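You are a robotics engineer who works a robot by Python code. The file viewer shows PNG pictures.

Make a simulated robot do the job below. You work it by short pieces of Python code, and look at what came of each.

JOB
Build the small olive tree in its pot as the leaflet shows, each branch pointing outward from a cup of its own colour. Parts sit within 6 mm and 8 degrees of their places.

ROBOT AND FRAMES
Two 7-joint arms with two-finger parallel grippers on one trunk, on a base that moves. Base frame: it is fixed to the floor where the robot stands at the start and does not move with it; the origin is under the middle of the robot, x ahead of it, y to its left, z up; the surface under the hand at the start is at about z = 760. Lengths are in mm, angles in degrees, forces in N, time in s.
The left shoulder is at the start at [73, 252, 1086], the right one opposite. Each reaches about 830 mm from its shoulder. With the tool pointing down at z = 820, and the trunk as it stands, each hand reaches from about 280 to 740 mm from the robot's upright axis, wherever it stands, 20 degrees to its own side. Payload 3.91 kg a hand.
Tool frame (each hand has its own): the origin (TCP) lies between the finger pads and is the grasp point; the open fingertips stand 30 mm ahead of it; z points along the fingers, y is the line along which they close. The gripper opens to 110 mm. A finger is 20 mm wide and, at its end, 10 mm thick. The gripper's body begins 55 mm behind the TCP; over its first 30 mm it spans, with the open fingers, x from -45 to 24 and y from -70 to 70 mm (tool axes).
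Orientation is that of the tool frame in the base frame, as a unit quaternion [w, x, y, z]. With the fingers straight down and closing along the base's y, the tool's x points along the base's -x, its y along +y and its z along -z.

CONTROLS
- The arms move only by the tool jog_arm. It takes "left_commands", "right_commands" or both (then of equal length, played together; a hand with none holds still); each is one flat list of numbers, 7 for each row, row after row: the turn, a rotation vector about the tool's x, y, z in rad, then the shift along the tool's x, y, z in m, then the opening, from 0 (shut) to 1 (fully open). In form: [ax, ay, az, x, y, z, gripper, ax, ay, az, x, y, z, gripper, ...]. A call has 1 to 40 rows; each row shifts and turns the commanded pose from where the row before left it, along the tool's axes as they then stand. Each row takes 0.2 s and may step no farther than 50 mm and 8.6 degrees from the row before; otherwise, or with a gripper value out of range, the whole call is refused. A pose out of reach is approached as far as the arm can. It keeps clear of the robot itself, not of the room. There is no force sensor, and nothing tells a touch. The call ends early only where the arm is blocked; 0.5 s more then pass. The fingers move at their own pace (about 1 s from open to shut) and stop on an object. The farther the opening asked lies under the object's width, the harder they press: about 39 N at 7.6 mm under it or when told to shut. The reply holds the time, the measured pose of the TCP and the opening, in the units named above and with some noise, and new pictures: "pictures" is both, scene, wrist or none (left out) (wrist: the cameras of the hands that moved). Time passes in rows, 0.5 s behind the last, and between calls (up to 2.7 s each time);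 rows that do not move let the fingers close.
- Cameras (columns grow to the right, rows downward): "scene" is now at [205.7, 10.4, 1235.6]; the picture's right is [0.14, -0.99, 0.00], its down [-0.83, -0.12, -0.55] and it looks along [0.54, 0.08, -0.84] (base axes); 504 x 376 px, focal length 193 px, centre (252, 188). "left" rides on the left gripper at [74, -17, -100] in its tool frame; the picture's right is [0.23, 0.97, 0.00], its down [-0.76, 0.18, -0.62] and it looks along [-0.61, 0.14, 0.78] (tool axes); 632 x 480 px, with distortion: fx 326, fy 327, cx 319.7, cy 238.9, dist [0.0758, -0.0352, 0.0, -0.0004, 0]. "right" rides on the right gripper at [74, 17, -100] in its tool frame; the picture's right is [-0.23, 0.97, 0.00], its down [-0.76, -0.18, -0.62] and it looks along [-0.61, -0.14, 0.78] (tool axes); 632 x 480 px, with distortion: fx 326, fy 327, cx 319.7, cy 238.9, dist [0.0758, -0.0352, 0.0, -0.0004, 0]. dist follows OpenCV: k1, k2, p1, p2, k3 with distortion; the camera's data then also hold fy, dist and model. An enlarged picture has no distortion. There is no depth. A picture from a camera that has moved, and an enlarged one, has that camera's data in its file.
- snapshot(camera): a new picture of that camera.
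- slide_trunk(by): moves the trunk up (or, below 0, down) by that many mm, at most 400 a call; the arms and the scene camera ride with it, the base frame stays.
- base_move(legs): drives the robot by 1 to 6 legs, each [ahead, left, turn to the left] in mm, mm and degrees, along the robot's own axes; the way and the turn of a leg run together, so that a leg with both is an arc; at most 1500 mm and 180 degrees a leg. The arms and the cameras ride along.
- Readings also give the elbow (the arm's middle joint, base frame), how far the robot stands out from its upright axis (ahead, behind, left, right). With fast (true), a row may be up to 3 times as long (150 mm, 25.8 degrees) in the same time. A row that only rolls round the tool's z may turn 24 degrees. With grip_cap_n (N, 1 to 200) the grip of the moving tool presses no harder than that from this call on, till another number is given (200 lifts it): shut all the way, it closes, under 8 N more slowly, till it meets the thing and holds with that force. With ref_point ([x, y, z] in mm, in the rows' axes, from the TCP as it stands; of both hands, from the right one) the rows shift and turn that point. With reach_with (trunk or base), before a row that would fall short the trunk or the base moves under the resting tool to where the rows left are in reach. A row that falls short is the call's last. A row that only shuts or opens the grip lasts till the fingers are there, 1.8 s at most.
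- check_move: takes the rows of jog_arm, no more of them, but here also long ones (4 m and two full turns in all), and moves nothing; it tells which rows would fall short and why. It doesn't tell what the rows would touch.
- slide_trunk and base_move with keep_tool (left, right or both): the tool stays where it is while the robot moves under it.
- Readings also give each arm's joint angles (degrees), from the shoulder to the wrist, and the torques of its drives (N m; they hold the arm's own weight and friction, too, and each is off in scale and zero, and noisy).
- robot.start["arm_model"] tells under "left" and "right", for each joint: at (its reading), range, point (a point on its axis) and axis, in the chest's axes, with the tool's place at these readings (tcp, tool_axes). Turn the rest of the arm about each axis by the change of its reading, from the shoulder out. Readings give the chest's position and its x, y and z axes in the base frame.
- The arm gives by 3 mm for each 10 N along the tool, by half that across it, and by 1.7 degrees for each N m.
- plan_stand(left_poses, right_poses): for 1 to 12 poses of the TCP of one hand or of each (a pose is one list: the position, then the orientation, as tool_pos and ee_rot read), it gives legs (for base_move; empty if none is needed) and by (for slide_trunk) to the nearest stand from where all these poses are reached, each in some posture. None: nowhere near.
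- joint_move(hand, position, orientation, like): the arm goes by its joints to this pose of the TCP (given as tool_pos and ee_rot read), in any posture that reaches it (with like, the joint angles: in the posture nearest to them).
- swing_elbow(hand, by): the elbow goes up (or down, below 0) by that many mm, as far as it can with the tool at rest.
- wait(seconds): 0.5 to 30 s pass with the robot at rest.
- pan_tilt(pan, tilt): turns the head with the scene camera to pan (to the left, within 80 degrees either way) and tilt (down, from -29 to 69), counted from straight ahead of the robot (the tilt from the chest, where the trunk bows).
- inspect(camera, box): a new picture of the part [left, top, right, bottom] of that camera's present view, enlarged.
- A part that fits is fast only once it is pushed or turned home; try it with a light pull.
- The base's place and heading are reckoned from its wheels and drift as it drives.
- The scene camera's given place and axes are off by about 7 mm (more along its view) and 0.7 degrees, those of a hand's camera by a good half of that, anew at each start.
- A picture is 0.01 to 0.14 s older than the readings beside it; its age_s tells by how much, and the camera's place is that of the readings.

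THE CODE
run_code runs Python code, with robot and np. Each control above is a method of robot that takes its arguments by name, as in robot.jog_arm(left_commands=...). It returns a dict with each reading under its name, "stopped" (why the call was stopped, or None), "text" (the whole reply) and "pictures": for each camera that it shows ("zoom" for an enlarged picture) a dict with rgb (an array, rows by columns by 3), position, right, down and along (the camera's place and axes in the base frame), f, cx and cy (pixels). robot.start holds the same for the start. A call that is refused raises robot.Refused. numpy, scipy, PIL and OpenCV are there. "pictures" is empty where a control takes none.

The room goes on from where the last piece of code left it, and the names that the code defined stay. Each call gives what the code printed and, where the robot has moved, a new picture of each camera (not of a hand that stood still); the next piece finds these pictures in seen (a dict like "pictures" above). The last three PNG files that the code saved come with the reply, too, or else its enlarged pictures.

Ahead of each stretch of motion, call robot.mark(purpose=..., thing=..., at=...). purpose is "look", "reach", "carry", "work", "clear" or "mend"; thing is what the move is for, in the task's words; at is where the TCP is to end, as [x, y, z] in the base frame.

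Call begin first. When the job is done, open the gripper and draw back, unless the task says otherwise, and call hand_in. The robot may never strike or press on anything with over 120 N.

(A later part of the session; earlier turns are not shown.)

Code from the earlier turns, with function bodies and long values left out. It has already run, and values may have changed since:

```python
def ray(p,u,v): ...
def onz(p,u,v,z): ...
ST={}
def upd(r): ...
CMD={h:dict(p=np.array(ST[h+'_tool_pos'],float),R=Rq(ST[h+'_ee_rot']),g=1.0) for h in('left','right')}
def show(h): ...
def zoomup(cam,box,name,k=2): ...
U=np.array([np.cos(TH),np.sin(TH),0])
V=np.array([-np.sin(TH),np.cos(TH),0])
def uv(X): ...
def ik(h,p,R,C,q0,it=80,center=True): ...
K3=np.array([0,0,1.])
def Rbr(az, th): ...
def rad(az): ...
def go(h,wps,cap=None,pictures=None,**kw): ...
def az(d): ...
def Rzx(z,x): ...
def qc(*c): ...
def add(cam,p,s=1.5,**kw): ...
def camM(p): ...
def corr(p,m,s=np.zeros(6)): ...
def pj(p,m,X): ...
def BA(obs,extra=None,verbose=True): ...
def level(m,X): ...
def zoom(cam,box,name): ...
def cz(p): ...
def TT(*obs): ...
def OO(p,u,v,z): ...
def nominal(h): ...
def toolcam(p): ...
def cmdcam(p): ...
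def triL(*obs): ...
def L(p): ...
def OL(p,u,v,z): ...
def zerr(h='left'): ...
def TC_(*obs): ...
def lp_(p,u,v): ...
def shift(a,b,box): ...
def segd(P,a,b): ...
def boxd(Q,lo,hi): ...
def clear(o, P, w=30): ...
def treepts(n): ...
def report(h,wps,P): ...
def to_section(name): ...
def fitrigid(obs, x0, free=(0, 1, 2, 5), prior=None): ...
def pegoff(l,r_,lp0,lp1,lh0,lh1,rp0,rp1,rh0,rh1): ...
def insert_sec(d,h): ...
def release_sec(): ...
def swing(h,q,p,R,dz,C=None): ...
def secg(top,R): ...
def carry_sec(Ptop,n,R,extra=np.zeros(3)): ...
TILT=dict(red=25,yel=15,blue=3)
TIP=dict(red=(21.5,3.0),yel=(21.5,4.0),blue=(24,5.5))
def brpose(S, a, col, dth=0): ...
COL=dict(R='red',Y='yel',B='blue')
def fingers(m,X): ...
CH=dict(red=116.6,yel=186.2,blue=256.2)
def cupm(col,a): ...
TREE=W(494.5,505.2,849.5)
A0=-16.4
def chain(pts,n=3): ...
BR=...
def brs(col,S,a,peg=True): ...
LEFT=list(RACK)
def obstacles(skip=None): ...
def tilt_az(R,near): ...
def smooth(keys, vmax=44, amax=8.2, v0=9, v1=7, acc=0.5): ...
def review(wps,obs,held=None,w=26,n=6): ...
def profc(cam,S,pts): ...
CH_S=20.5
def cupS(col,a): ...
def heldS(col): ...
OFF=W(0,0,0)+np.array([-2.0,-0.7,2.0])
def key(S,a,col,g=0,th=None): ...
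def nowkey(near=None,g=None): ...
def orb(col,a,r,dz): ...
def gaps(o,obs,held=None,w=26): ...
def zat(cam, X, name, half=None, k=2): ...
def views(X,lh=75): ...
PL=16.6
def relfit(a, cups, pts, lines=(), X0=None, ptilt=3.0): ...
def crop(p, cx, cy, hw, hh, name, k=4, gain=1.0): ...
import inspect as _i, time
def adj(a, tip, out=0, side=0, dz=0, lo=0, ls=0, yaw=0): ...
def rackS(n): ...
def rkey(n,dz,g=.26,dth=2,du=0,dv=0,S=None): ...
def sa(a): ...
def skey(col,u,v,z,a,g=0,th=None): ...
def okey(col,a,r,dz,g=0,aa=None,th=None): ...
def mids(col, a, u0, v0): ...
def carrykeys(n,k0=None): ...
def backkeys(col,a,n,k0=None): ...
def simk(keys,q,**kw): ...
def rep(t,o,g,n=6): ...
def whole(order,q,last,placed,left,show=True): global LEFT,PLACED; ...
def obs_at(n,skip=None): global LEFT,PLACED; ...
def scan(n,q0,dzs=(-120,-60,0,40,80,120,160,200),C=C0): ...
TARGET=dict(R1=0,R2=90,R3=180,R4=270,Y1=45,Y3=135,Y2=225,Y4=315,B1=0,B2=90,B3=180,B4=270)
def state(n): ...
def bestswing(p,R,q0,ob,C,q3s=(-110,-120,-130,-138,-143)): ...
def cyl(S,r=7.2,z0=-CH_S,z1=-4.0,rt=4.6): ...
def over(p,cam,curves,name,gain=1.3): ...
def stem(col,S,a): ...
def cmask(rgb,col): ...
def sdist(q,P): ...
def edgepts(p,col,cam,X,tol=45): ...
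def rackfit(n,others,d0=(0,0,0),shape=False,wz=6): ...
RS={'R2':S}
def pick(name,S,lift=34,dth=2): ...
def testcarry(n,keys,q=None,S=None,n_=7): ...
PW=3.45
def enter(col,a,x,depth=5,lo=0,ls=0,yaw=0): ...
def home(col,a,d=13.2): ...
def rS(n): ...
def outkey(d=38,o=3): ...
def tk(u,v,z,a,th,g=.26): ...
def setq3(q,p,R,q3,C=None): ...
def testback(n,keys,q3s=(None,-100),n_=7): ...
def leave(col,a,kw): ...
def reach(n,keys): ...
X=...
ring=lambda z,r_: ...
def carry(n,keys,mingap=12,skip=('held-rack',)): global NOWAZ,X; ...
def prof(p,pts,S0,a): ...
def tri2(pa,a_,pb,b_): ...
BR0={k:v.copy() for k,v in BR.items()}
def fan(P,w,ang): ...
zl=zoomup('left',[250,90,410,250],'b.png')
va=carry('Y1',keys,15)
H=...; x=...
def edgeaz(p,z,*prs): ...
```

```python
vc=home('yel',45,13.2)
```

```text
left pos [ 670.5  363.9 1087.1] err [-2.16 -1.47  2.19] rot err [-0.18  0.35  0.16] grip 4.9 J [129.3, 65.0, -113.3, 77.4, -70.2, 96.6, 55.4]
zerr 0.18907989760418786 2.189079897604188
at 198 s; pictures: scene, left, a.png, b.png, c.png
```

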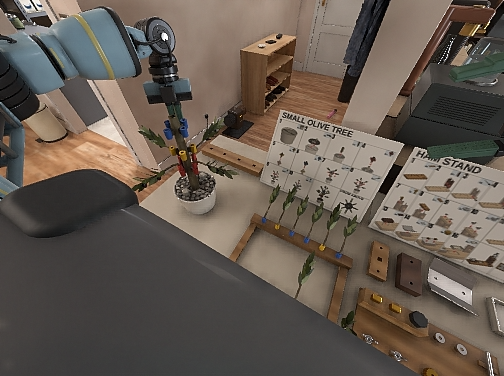

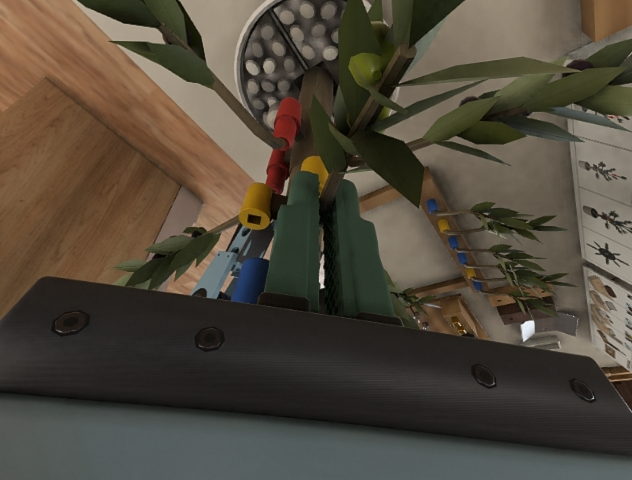

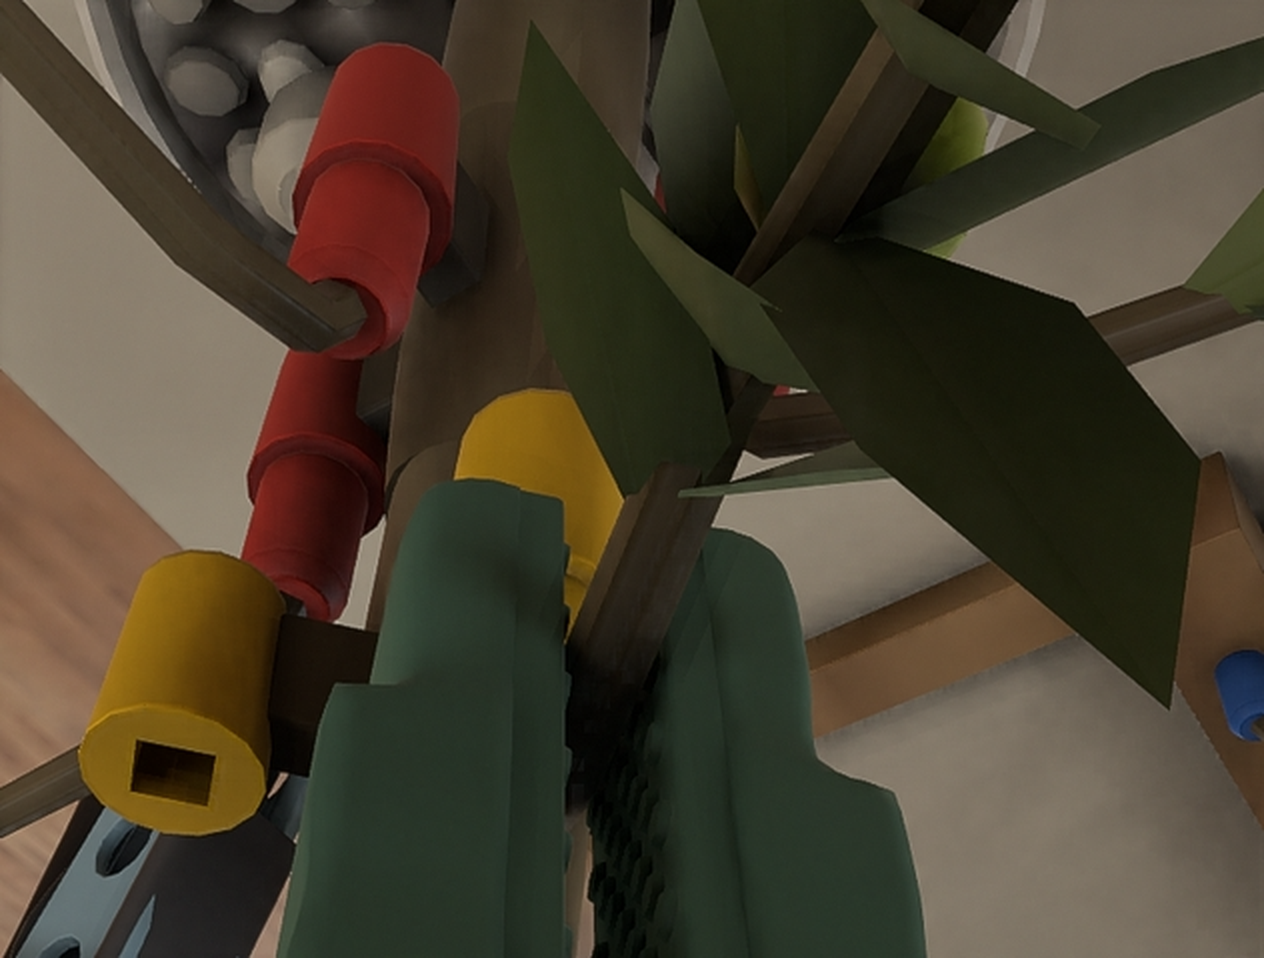

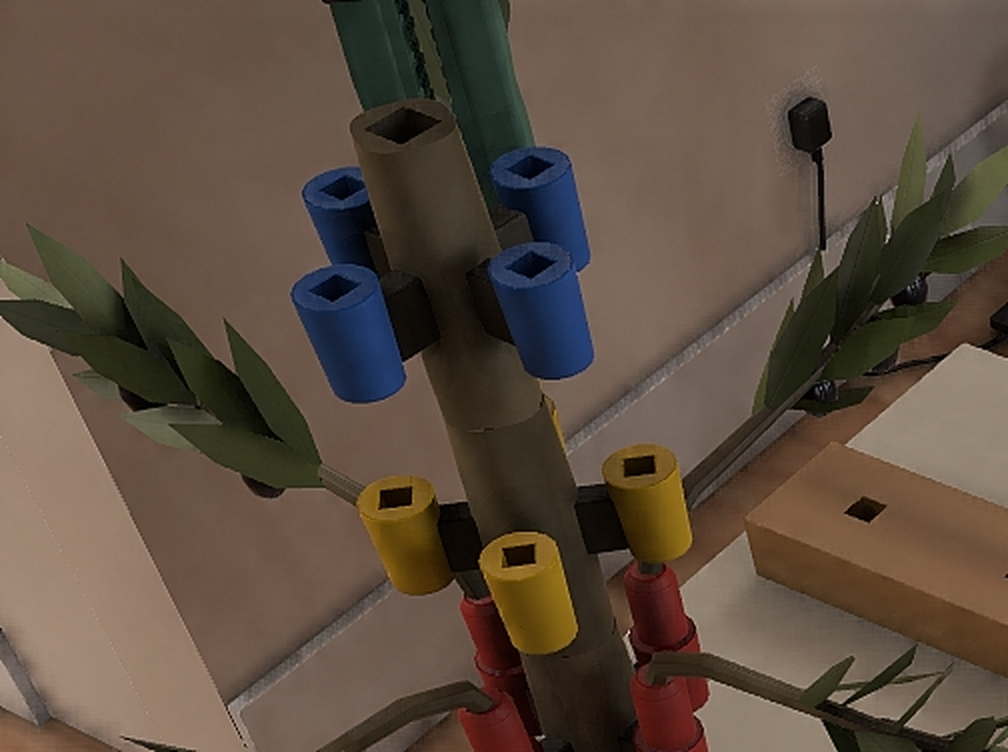

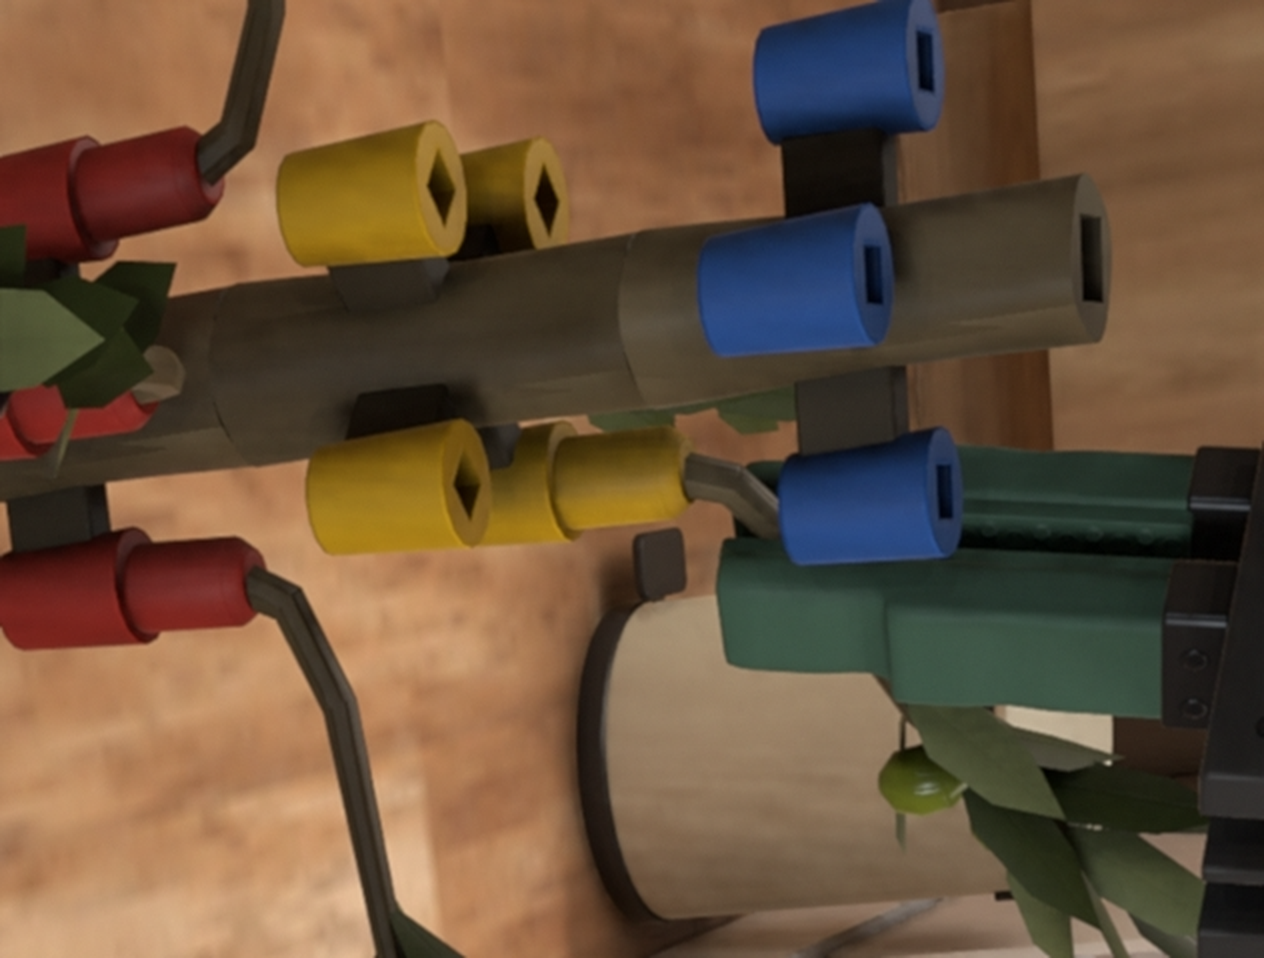

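```python
kw=outkey(38,0);print(uv(kw[0]),kw[1:])
TILT['yel']=17;TIP['yel']=(21,4.5)
D0=np.array([-1.,1.,0.]);S=rS('Y3')
kb=[kw,tk(570,520,1138,38,14),tk(590,420,1125,24,16),tk(590,260,1030,6,18),tk(566,196,935,0,19),rkey('Y3',45,S=S)]
testback('Y3',kb,(-125,-132,-138),7)
for dz in(25,35,45): print(dz,np.round(swing('left',ST['left_joint angles'],kw[0],Rbr(*kw[1:3]),dz)[0]))
keys=[rkey('Y3',34,0,S=S),rkey('Y3',105,0,dth=1,dv=0,du=-4,S=S),skey('yel',470,215,1060,25),skey('yel',390,360,1125,85),skey('yel',398,500,1128,126),okey('yel',135,64,42),okey('yel',135,29,32)]
testcarry('Y3',keys,[108,10,-135,65,-53,64,40])
```

```text
[ 542.16  551.52 1122.08] (26.6, np.float64(12.000000000000002), 0.24)
back 15 end [ 107   17 -121   70  -63   74   45] elb [ 424  382 1205] mg 15.6 ik 0.0 fing-placed:12@0 fing-rack:15@14 fing-trunk:21@1 body-rack:35@14 fore-placed:36@14 body-placed:49@0 cam-rack:53@14
  grip 1 end [ 102   15 -122   64  -64   72   43] elb [ 424  370 1175] mg 25.2 ik 0.0 body-rack:-10@3 fing-rack:7@3 fore-placed:8@3 cam-rack:27@3 elbow-placed:56@3 elbow-trunk:60@3 cam-leaflet:67@3
back 15 end [ 109   15 -125   70  -59   72   44] elb [ 426  376 1216] mg 15.9 ik 0.0 fing-placed:12@0 fing-rack:15@14 fing-trunk:21@1 body-rack:35@14 fore-placed:42@14 body-placed:49@0 cam-rack:53@14
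  grip 1 end [ 104   13 -126   64  -60   69   42] elb [ 426  364 1185] mg 20.8 ik 0.0 body-rack:-10@3 fing-rack:7@3 fore-placed:14@3 cam-rack:27@3 elbow-placed:63@3 cam-leaflet:67@3 elbow-trunk:69@3
back 15 end [ 111   14 -129   70  -55   70   42] elb [ 427  369 1224] mg 10.1 ik 0.0 fing-placed:12@0 fing-rack:15@14 fing-trunk:21@1 body-rack:35@14 fore-placed:46@14 body-placed:49@0 cam-rack:53@14
  grip 1 end [ 106   12 -130   64  -56   68   40] elb [ 428  358 1192] mg 17.1 ik 0.0 body-rack:-10@3 fing-rack:7@3 fore-placed:18@3 cam-rack:27@3 cam-leaflet:67@3 elbow-placed:68@3 wrist-rack:76@3
25 [ 142.   60. -128.   73.  -63.   96.   51.]
35 [ 145.   59. -134.   73.  -60.   94.   50.]
45 [ 148.   57. -140.   73.  -57.   92.   49.]
carry 25 end [ 165   92 -132  108  -79   90  154] elb [ 124  647 1217] mg 0.0 ik 2.3 fing-rack:24@0 held-rack:25@0 held-trunk:31@21 body-rack:35@0 held-placed:45@19 fing-trunk:48@21 fore-placed:51@0
 last 3 end [ 165   92 -132  108  -79   90  154] elb [ 124  647 1217] mg 4.2 ik 0.0 held-trunk:4@2 fing-trunk:12@2 held-placed:28@2 fing-placed:50@2
 seat 3 end [ 162   94 -134  109  -81   86  153] elb [ 118  647 1207] mg 6.1 ik 0.0 fing-trunk:11@0 fing-placed:35@2 body-trunk:43@2 body-placed:61@2 wrist-trunk:117@2
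at 198 s; pictures: none, as the robot has not moved
```

```python
Pb=rackS('Y3')+U*65+K3*45
b1=zat('left',Pb,'a.png',60);b2=zat('scene',Pb,'b.png',45);b3=zat('right',Pb,'c.png',105)
pf=dict(robot.snapshot(camera='left')['pictures']['left']);tc=toolcam(pf)
for u_,v_ in((60,278),(260,308),(400,326),(590,357)):
    o_,d_=ray(tc,u_,v_);print(np.round(o_+d_*(24-o_[0])/d_[0],1),np.round(o_+d_*(20-o_[0])/d_[0],1))
```

```text
[ 24.  -51.8 -56.5] [ 20.  -54.5 -53.3]
[ 24.  -18.2 -57. ] [ 20.  -18.1 -53.8]
[ 24.   10.  -56.2] [ 20.   12.3 -52.9]
[ 24.   53.1 -56.3] [ 20.   58.9 -53. ]
at 198 s; pictures: a.png, b.png, c.png
```

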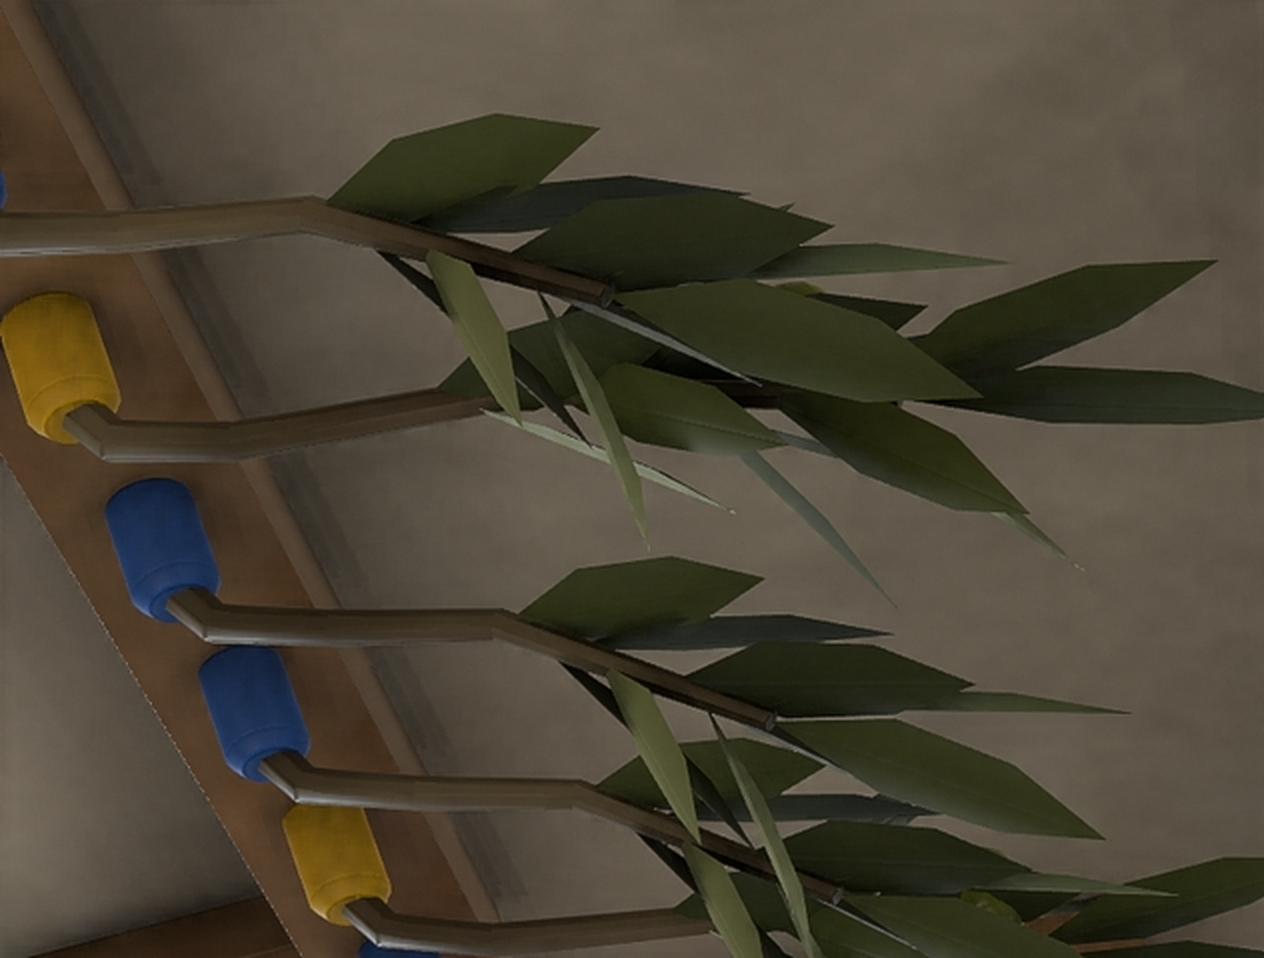

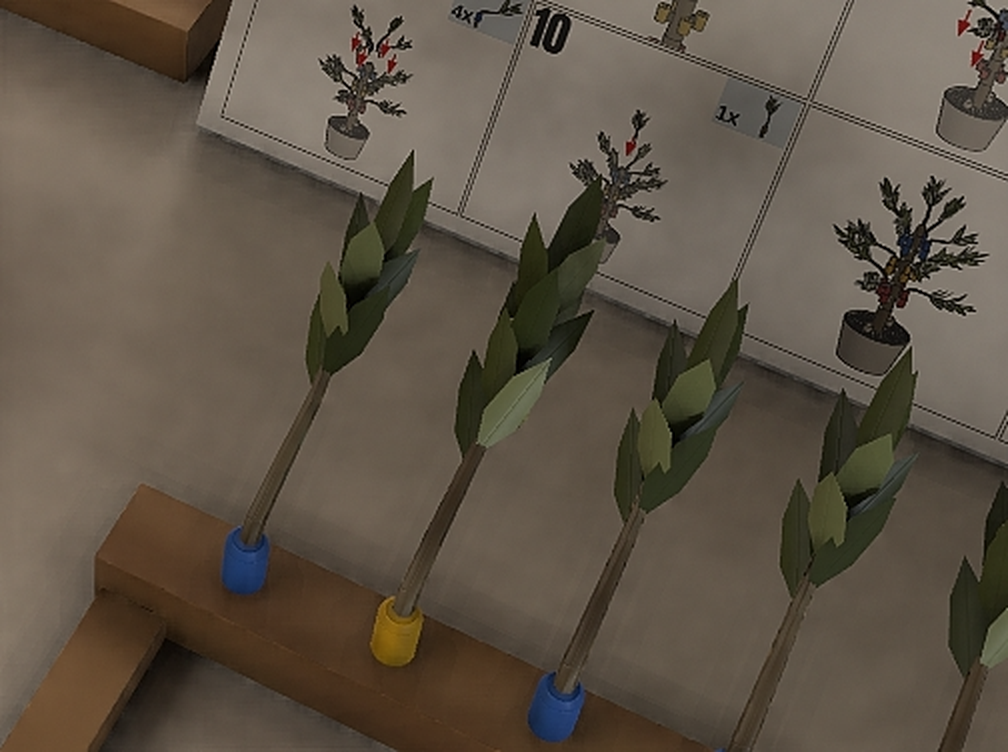

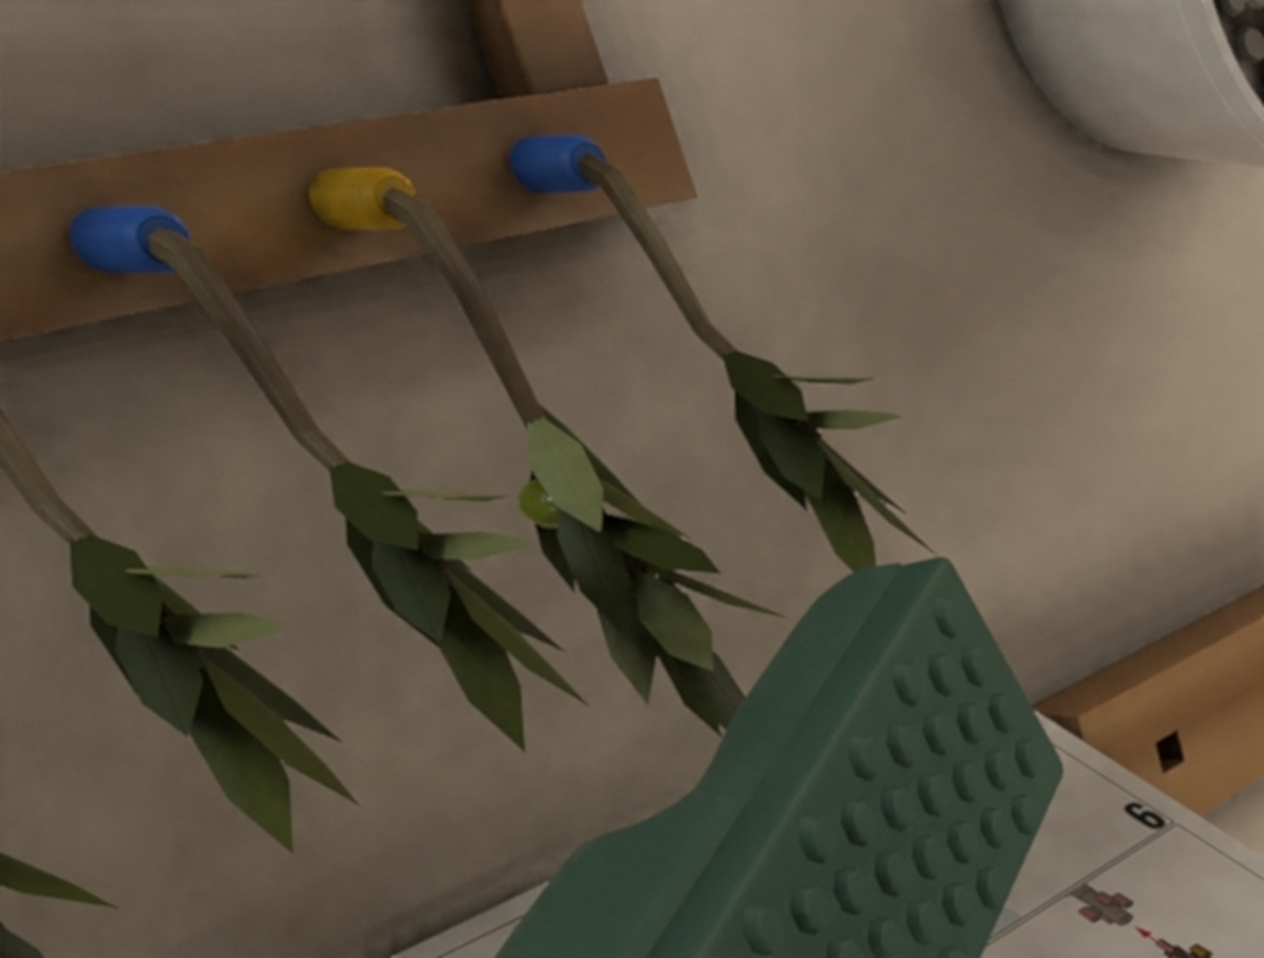

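```python
def tri(*obs):
    A=np.zeros((3,3));b=np.zeros(3);R_=[]
    for p,u_,v_ in obs:
        o_,d_=ray(cz(p),u_/2,v_/2);M=np.eye(3)-np.outer(d_,d_);A+=M;b+=M@o_;R_.append((o_,M))
    P=np.linalg.solve(A,b);return P,max(np.linalg.norm(M@(P-o_)) for o_,M in R_)
S2,e=tri((b1,176,597),(b2,563,684),(b3,160,243));print('B2 sleeve top',uv(S2),e)
S1,e=tri((b2,251,537),(b3,588,164));print('B1',uv(S1),e)
for nm,Sx,ob in(('B1 leaf1',S1,((b1,521,425),(b2,329,262),(b3,873,379))),('B1 leaf2',S1,((b1,649,550),(b2,372,224),(b3,901,417))),('B1 far',S1,((b1,983,397),(b2,413,150),(b3,936,553))),
  ('B2 leaf1',S2,((b1,699,843),(b2,654,399),(b3,505,497))),('B2 leaf2',S2,((b2,711,360),(b3,528,543))),('B2 far',S2,((b1,1106,838),(b2,736,279),(b3,587,704))),('B2 x',S2,((b1,1131,713),(b2,746,304),(b3,524,750))),('B2 knee',S2,((b1,500,625),(b3,312,437)))):
    P,e=tri(*ob);print(nm,np.round([(P-Sx)@U,(P-Sx)@V,P[2]-Sx[2]],1),round(e,1))
```

```text
B2 sleeve top [527.47 135.16 810.9 ] 1.720993373182356
B1 [525.67 236.99 814.38] 0.34767497060310937
B1 leaf1 [58.3  8.7 66.8] 0.9
B1 leaf2 [66.1 -0.5 82.8] 0.4
B1 far [103.1   2.8  77.5] 0.8
B2 leaf1 [57.9  7.3 70.5] 0.7
B2 leaf2 [64.8 -3.4 89.3] 0.3
B2 far [103.    1.1  80.9] 0.6
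B2 x [112.7  -3.5  60.8] 0.7
B2 knee [42.5  1.3 22. ] 0.3
at 198 s; pictures: none, as the robot has not moved
```

```python
BR['blue']=np.r_[BR0['blue'][:10],np.array([(53,31,10),(58,46,8),(59,63,8),(65,60,8),(66,72,7),(66,83,4),(72,48,13),(85,65,12),(98,75,8),(105,60,9),(85,45,13),(68,33,12),(95,46,11)],float)]
BR['yel']=np.r_[BR['yel'],[[96,72,11]]]
src=_i.getsource(gaps).replace("[25,72,-55]","[24.5,71,-56]");exec(src)
TILT['yel']=6;TIP['yel']=(19,4.5)
kb=[kw,tk(570,520,1138,38,12),tk(590,420,1125,24,11),tk(580,260,1030,6,9),tk(556,194,935,0,8),rkey('Y3',45,S=S)]
testback('Y3',kb,(-113,-134,-140),7)
o=simk(kb,ST['left_joint angles']);qh=o[-1][0]
for dz in(50,65,80):
    q,pts=swing('left',qh,kb[-1][0],Rbr(*kb[-1][1:3]),dz);o2=simk([kb[-1],rkey('Y3',0,S=S)],q);rep(f'swing {dz}',o2,gaps(o2,obs_at('Y3','Y3'),None,28))
```

```text
back 15 end [ 106   23 -115   84  -80   69   58] elb [ 414  419 1202] mg 13.1 ik 0.0 fing-placed:12@0 fing-trunk:21@0 fore-placed:22@14 fing-rack:24@14 body-placed:44@0 body-rack:46@14 elbow-trunk:51@14
  grip 1 end [ 102   22 -116   79  -82   66   57] elb [ 415  408 1175] mg 30.8 ik 0.0 fore-placed:-8@3 body-rack:7@3 fing-rack:16@3 cam-rack:31@3 elbow-trunk:41@3 fore-trunk:49@3 upper-trunk:54@3
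back 15 end [ 115   19 -129   84  -68   59   55] elb [ 421  394 1244] mg 13.9 ik 0.0 fing-placed:12@0 fing-trunk:21@0 fing-rack:24@14 fore-placed:38@14 body-placed:44@0 body-rack:46@14 cam-placed:60@0
  grip 1 end [ 109   17 -130   79  -70   56   54] elb [ 424  384 1214] mg 16.7 ik 0.0 body-rack:7@3 fore-placed:10@3 fing-rack:16@3 cam-rack:31@3 body-placed:69@0 elbow-trunk:75@3 wrist-placed:79@2
back 15 end [ 117   17 -133   84  -64   57   54] elb [ 422  386 1255] mg 8.1 ik 0.0 fing-placed:12@0 fing-trunk:21@0 fing-rack:24@14 fore-placed:42@14 body-placed:44@0 body-rack:46@14 cam-placed:60@0
  grip 1 end [ 111   15 -134   79  -66   54   53] elb [ 426  375 1223] mg 12.8 ik 0.0 body-rack:7@3 fore-placed:16@3 fing-rack:16@3 cam-rack:31@3 body-placed:69@0 wrist-placed:79@2 elbow-trunk:86@3
swing 50 4 end [ 111   16 -133   79  -68   55   53] elb [ 425  379 1220] mg 14.2 ik 0.0 body-rack:7@3 fore-placed:14@3 fing-rack:16@3 cam-rack:31@3 body-placed:69@0 wrist-placed:79@2
swing 65 4 end [ 114   13 -139   79  -61   51   51] elb [ 427  365 1234] mg 8.5 ik 0.0 body-rack:7@3 fing-rack:16@3 fore-placed:21@3 cam-rack:31@3 body-placed:69@0 wrist-placed:79@2
swing 80 4 end [ 116    9 -145   79  -54   47   48] elb [ 428  347 1249] mg 2.3 ik 0.0 body-rack:7@3 fing-rack:16@3 fore-placed:28@3 cam-rack:31@3 body-placed:69@0 wrist-placed:79@2
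at 198 s; pictures: none, as the robot has not moved
```

```python
kb[-1]=rkey('Y3',54,S=S);kb[-2]=tk(558,196,945,0,8)
leave('yel',45,kw);reach('Y3',kb);NOWAZ=A0
def swingto(q3,lim=90):
    c=CMD['left'];C=(np.array(ST['chest position']),np.array(ST['chest axes']).T);q0=np.array(ST['left_joint angles'])
    z0=ik('left',c['p'],c['R'],C,q0,it=10,center=False)[3][3][2];z1=ik('left',c['p'],c['R'],C,setq3(q0,c['p'],c['R'],q3),it=3,center=False)[3][3][2]
    by=float(np.clip(z1-z0,-lim,lim));r=upd(robot.swing_elbow(hand='left',by=by));print('swing',round(by),r['stopped']);show('left');print(uv(ST['left_elbow']))
swingto(-140)
S,d,sh=rackfit('Y3',['B1','B2','B3'],D0,False,2);print(uv(S))
zr=zat('right',TREE+K3*150-V*200,'b.png',200);zoomup('scene',[170,90,370,290],'c.png')
o=simk([nowkey(),rkey('Y3',0,S=S)],ST['left_joint angles']);rep('down',o,gaps(o,obstacles('Y3'),None,28))
```

```text
left pos [ 677.2  367.8 1123.9] err [-2.52 -1.1   1.82] rot err [-0.06 -0.09  0.28] grip 26.3 J [132.0, 63.6, -111.4, 74.0, -70.1, 101.3, 54.6]
left pos [581.8  20.3 895.6] err [-1.15 -0.41  1.06] rot err [0.26 0.08 0.12] grip 28.8 J [104.7, 24.0, -112.2, 83.8, -81.3, 71.5, 58.3]
elbow [ 411.08  420.98 1202.  ] chest [88.2, 38.3, 1226.9]
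swing 79 None
left pos [582.1  20.5 895.2] err [-0.85 -0.21  0.66] rot err [0.26 0.08 0.12] grip 28.8 J [121.3, 12.9, -140.3, 84.2, -55.6, 52.4, 50.0]
[ 416.02  365.5  1280.6 ]
Y3 offset [-4.33 -2.56  0.05] shape [  6.98 -20.5   -3.8    4.9 ] others [-0.17  0.1  -0.01 -0.05  0.12 -0.05] inliers 0.49
[524.77 186.44 807.05]
down 4 end [ 115   10 -142   79  -58   48   50] elb [ 427  353 1243] mg 5.2 ik 0.0 body-rack:10@3 fing-rack:18@3 fore-placed:26@3 cam-rack:32@3 body-placed:66@0 wrist-placed:80@2
at 205 s; pictures: scene, left, a.png, b.png, c.png
```

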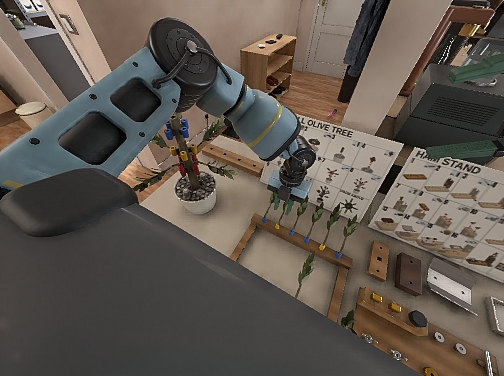

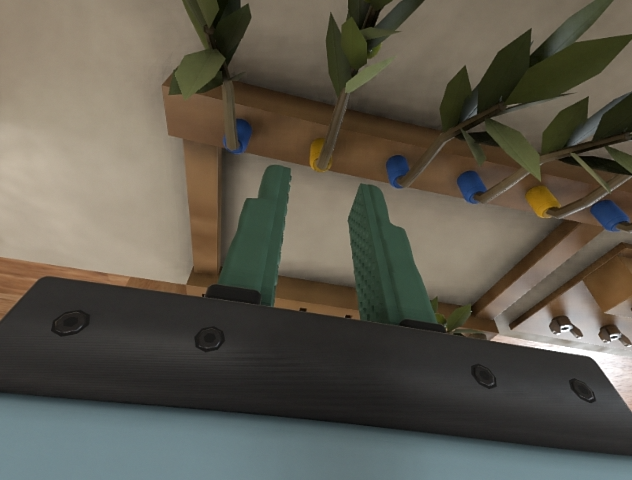

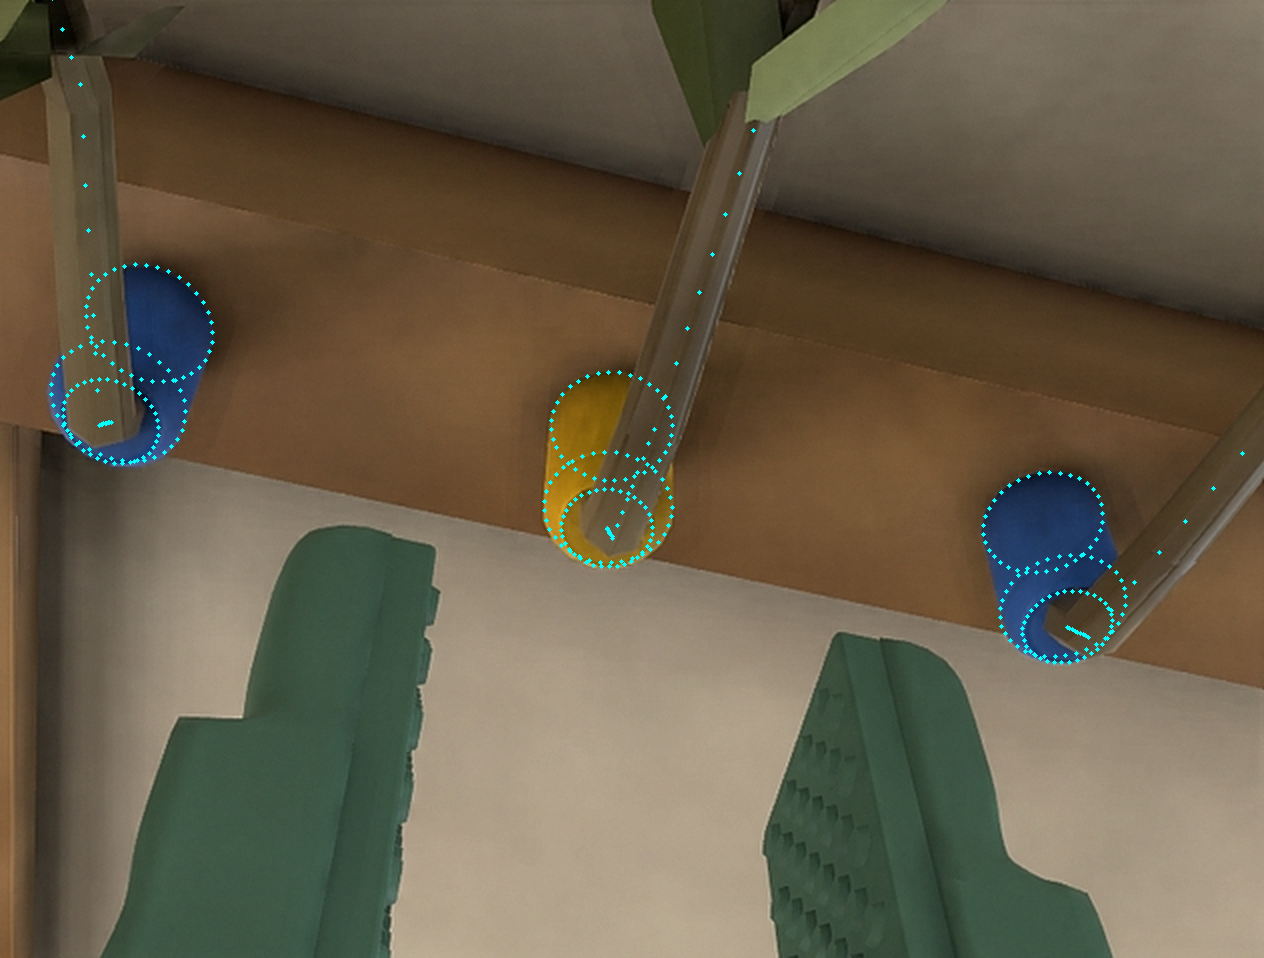

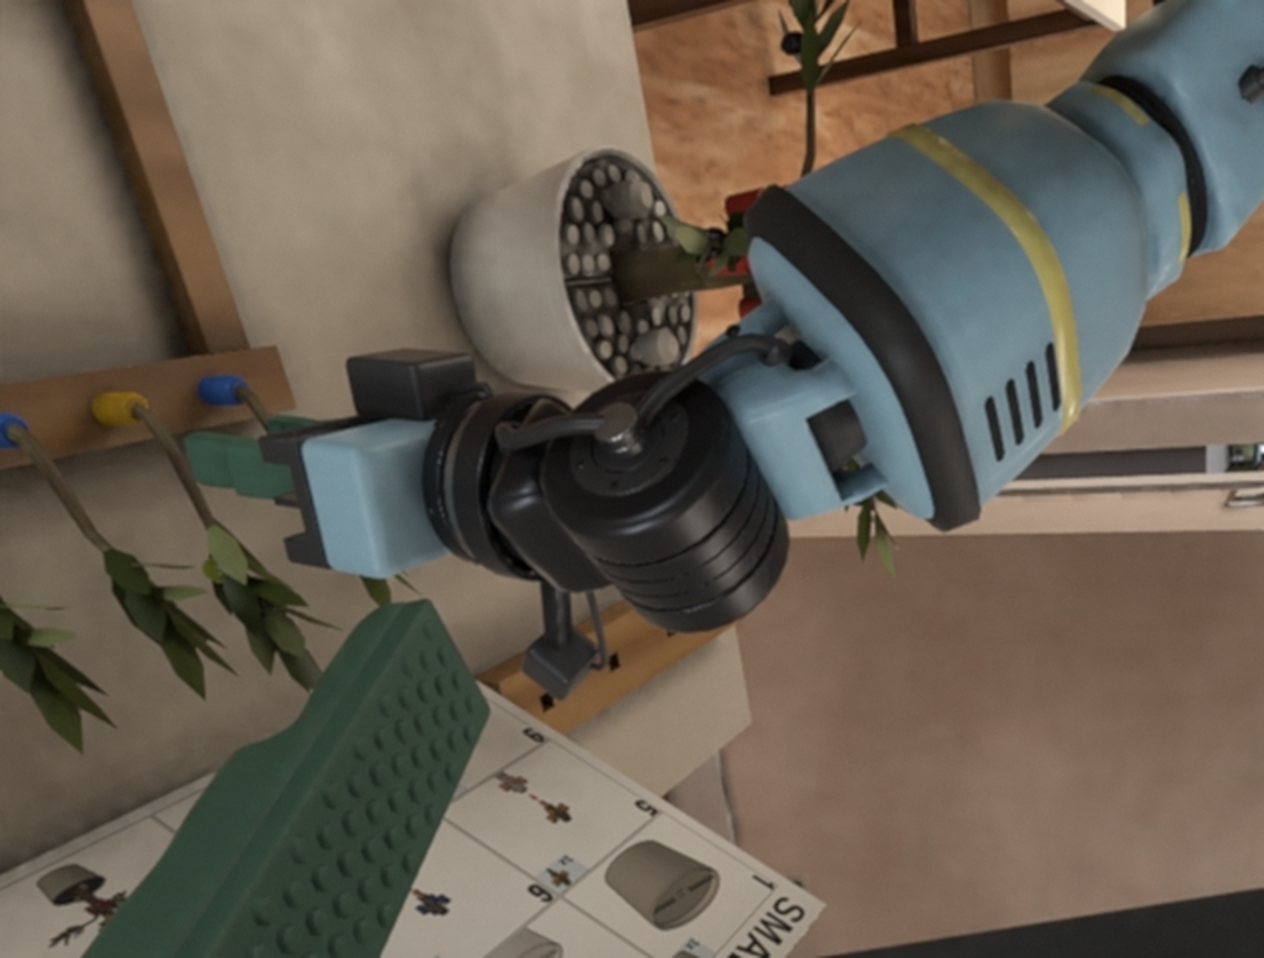

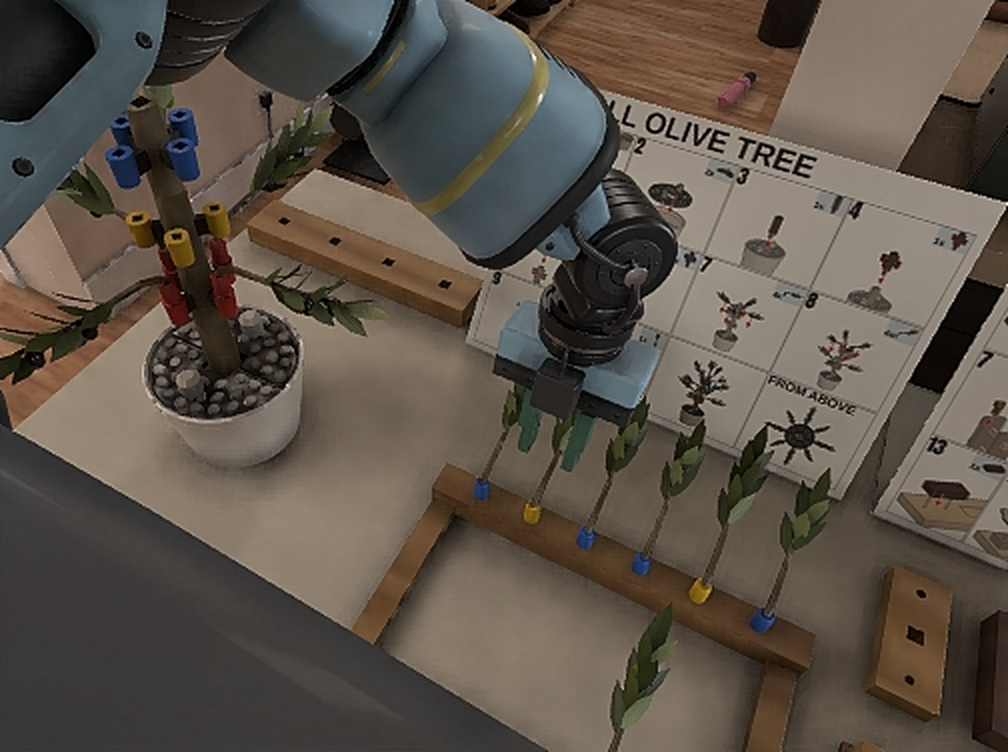

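```python
RS['Y3']=S
def pick(name,S,lift=34,dth=2,look=None):
    col=COL[name[0]];gp,gR=brpose(S,A0,col,dth);c=CMD['left']
    h=c['p'][2]-gp[2]
    go('left',[dict(p=gp+K3*max(h-26,16),R=gR,step=13.5),dict(p=gp,step=8,g=.2),dict(g=0)])
    za=zoomup('left',[250,90,410,250],'a.png')
    if look: look()
    robot.mark(purpose='carry',thing=f'{col} branch'.replace('yel ','yellow '),at=list(map(float,brpose(cupS(col,TARGET[name]),A0+TARGET[name],col)[0])))
    go('left',[dict(p=gp+K3*6,step=3),dict(p=gp+K3*lift,step=9.5)])
    LEFT.remove(name);return za
zg=pick('Y3',S,look=lambda:zoomup('scene',[170,90,370,290],'c.png'));print(uv(ST['left_elbow']))
zl=zoomup('left',[250,90,410,250],'b.png')
```

```text
left pos [576.5  19.6 841.6] err [-2.22  1.32  1.01] rot err [0.17 0.32 0.02] grip 5.3 J [108.5, 16.5, -129.6, 79.7, -70.7, 56.7, 55.1]
left pos [577.3  18.7 875.4] err [-1.42  0.42  0.81] rot err [0.17 0.32 0.02] grip 5.3 J [110.1, 19.4, -125.0, 83.0, -72.8, 61.5, 56.9]
[ 418.84  398.68 1227.  ]
at 209 s; pictures: scene, left, a.png, c.png, b.png
```

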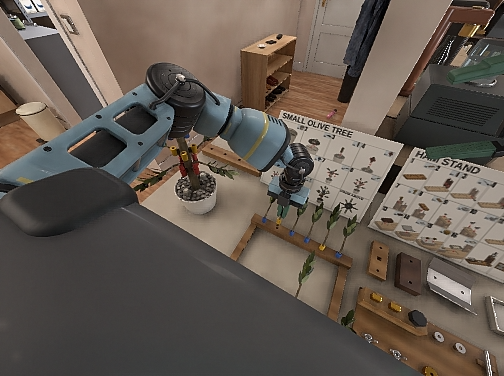

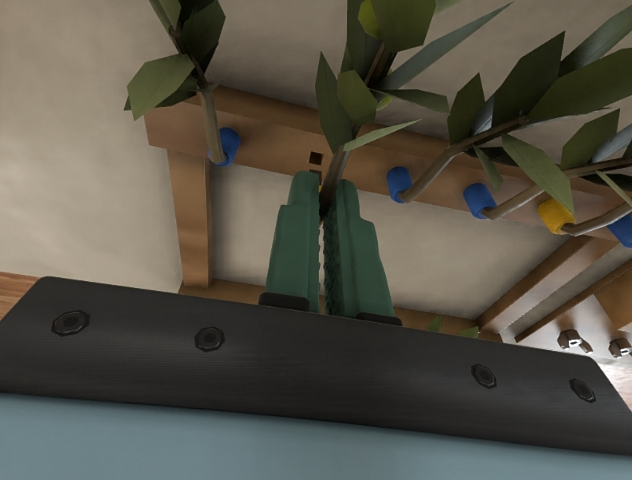

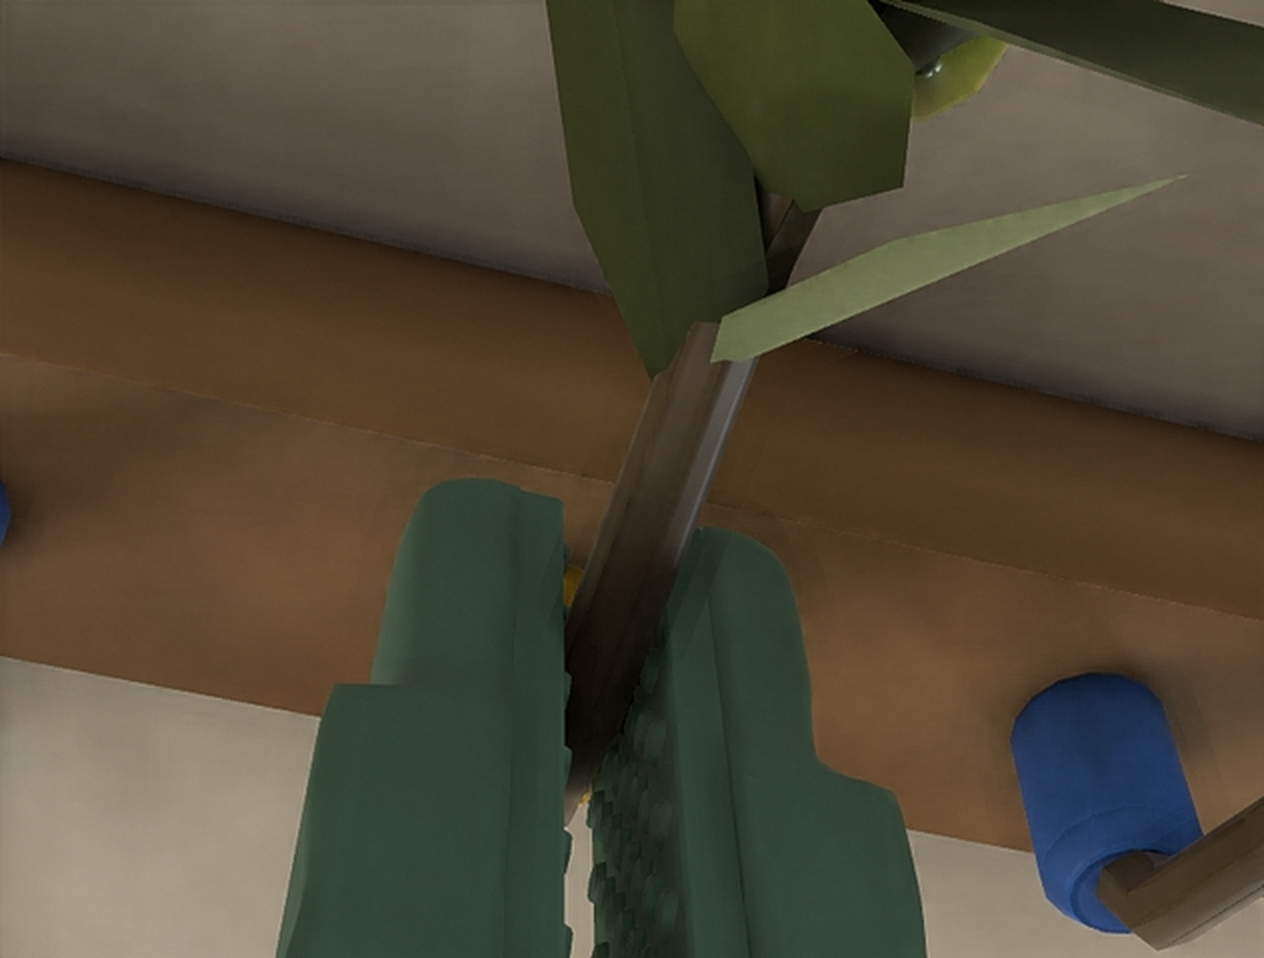

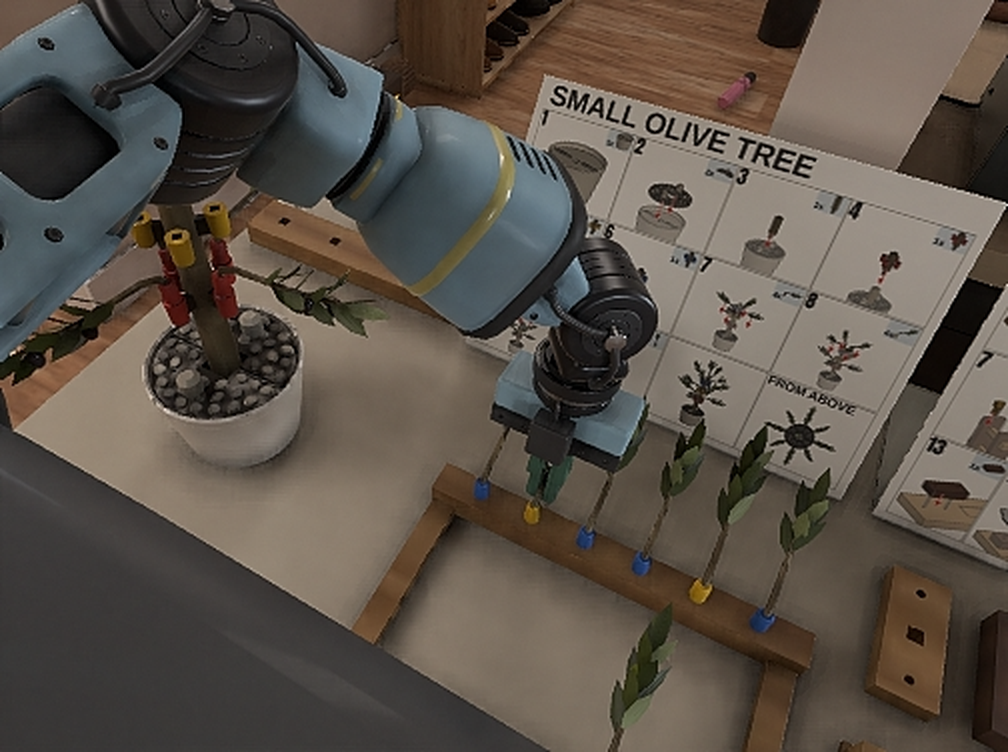

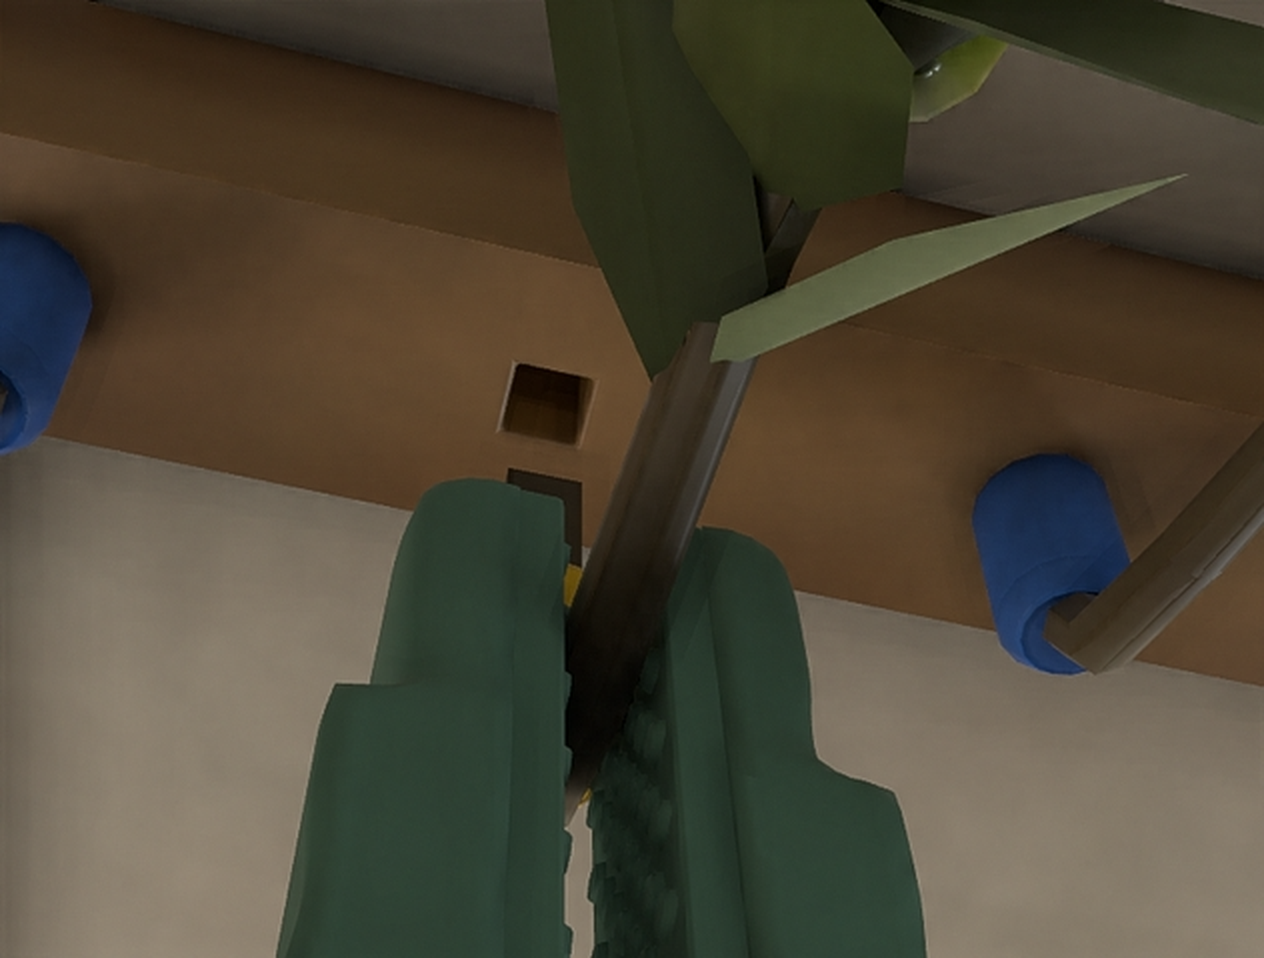

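```python
TY=-2.8
def cupS(col,a): return TREE+29*rad(a+A0+TY)+K3*(CH[col]+CH_S)+V*1.5
def orb(col,a,r,dz): return TREE+r*rad(a+A0+TY)+K3*(CH[col]+CH_S+dz)-OFF+V*1.5
def okey(col,a,r,dz,g=0,aa=None,th=None): return key(orb(col,a,r,dz),A0-2+(sa(a) if aa is None else aa),col,g,th)
keys=[nowkey(),rkey('Y3',105,0,dth=1,dv=0,du=-4,S=S),skey('yel',470,215,1060,25),skey('yel',395,360,1122,85),skey('yel',402,500,1126,124),okey('yel',135,64,42),okey('yel',135,29,31)]
va=carry('Y3',keys,15)
```

```text
c 25 end [ 162   82 -135  105  -79   92  155] elb [ 153  641 1262] mg 0.0 ik 0.0 held-rack:27@0 held-trunk:32@20 fing-rack:34@0 fore-placed:35@0 fing-trunk:45@21 held-placed:46@19 body-placed:47@3 body-rack:47@0
every row is in reach
left pos [ 598.9  385.5 1122.1] err [-1.6  -1.08  2.56] rot err [0.2  0.23 0.25] grip 5.3 J [139.2, 84.1, -110.3, 105.2, -81.0, 96.2, 155.8]
at 214 s; pictures: scene, left, a.png, b.png, c.png
```

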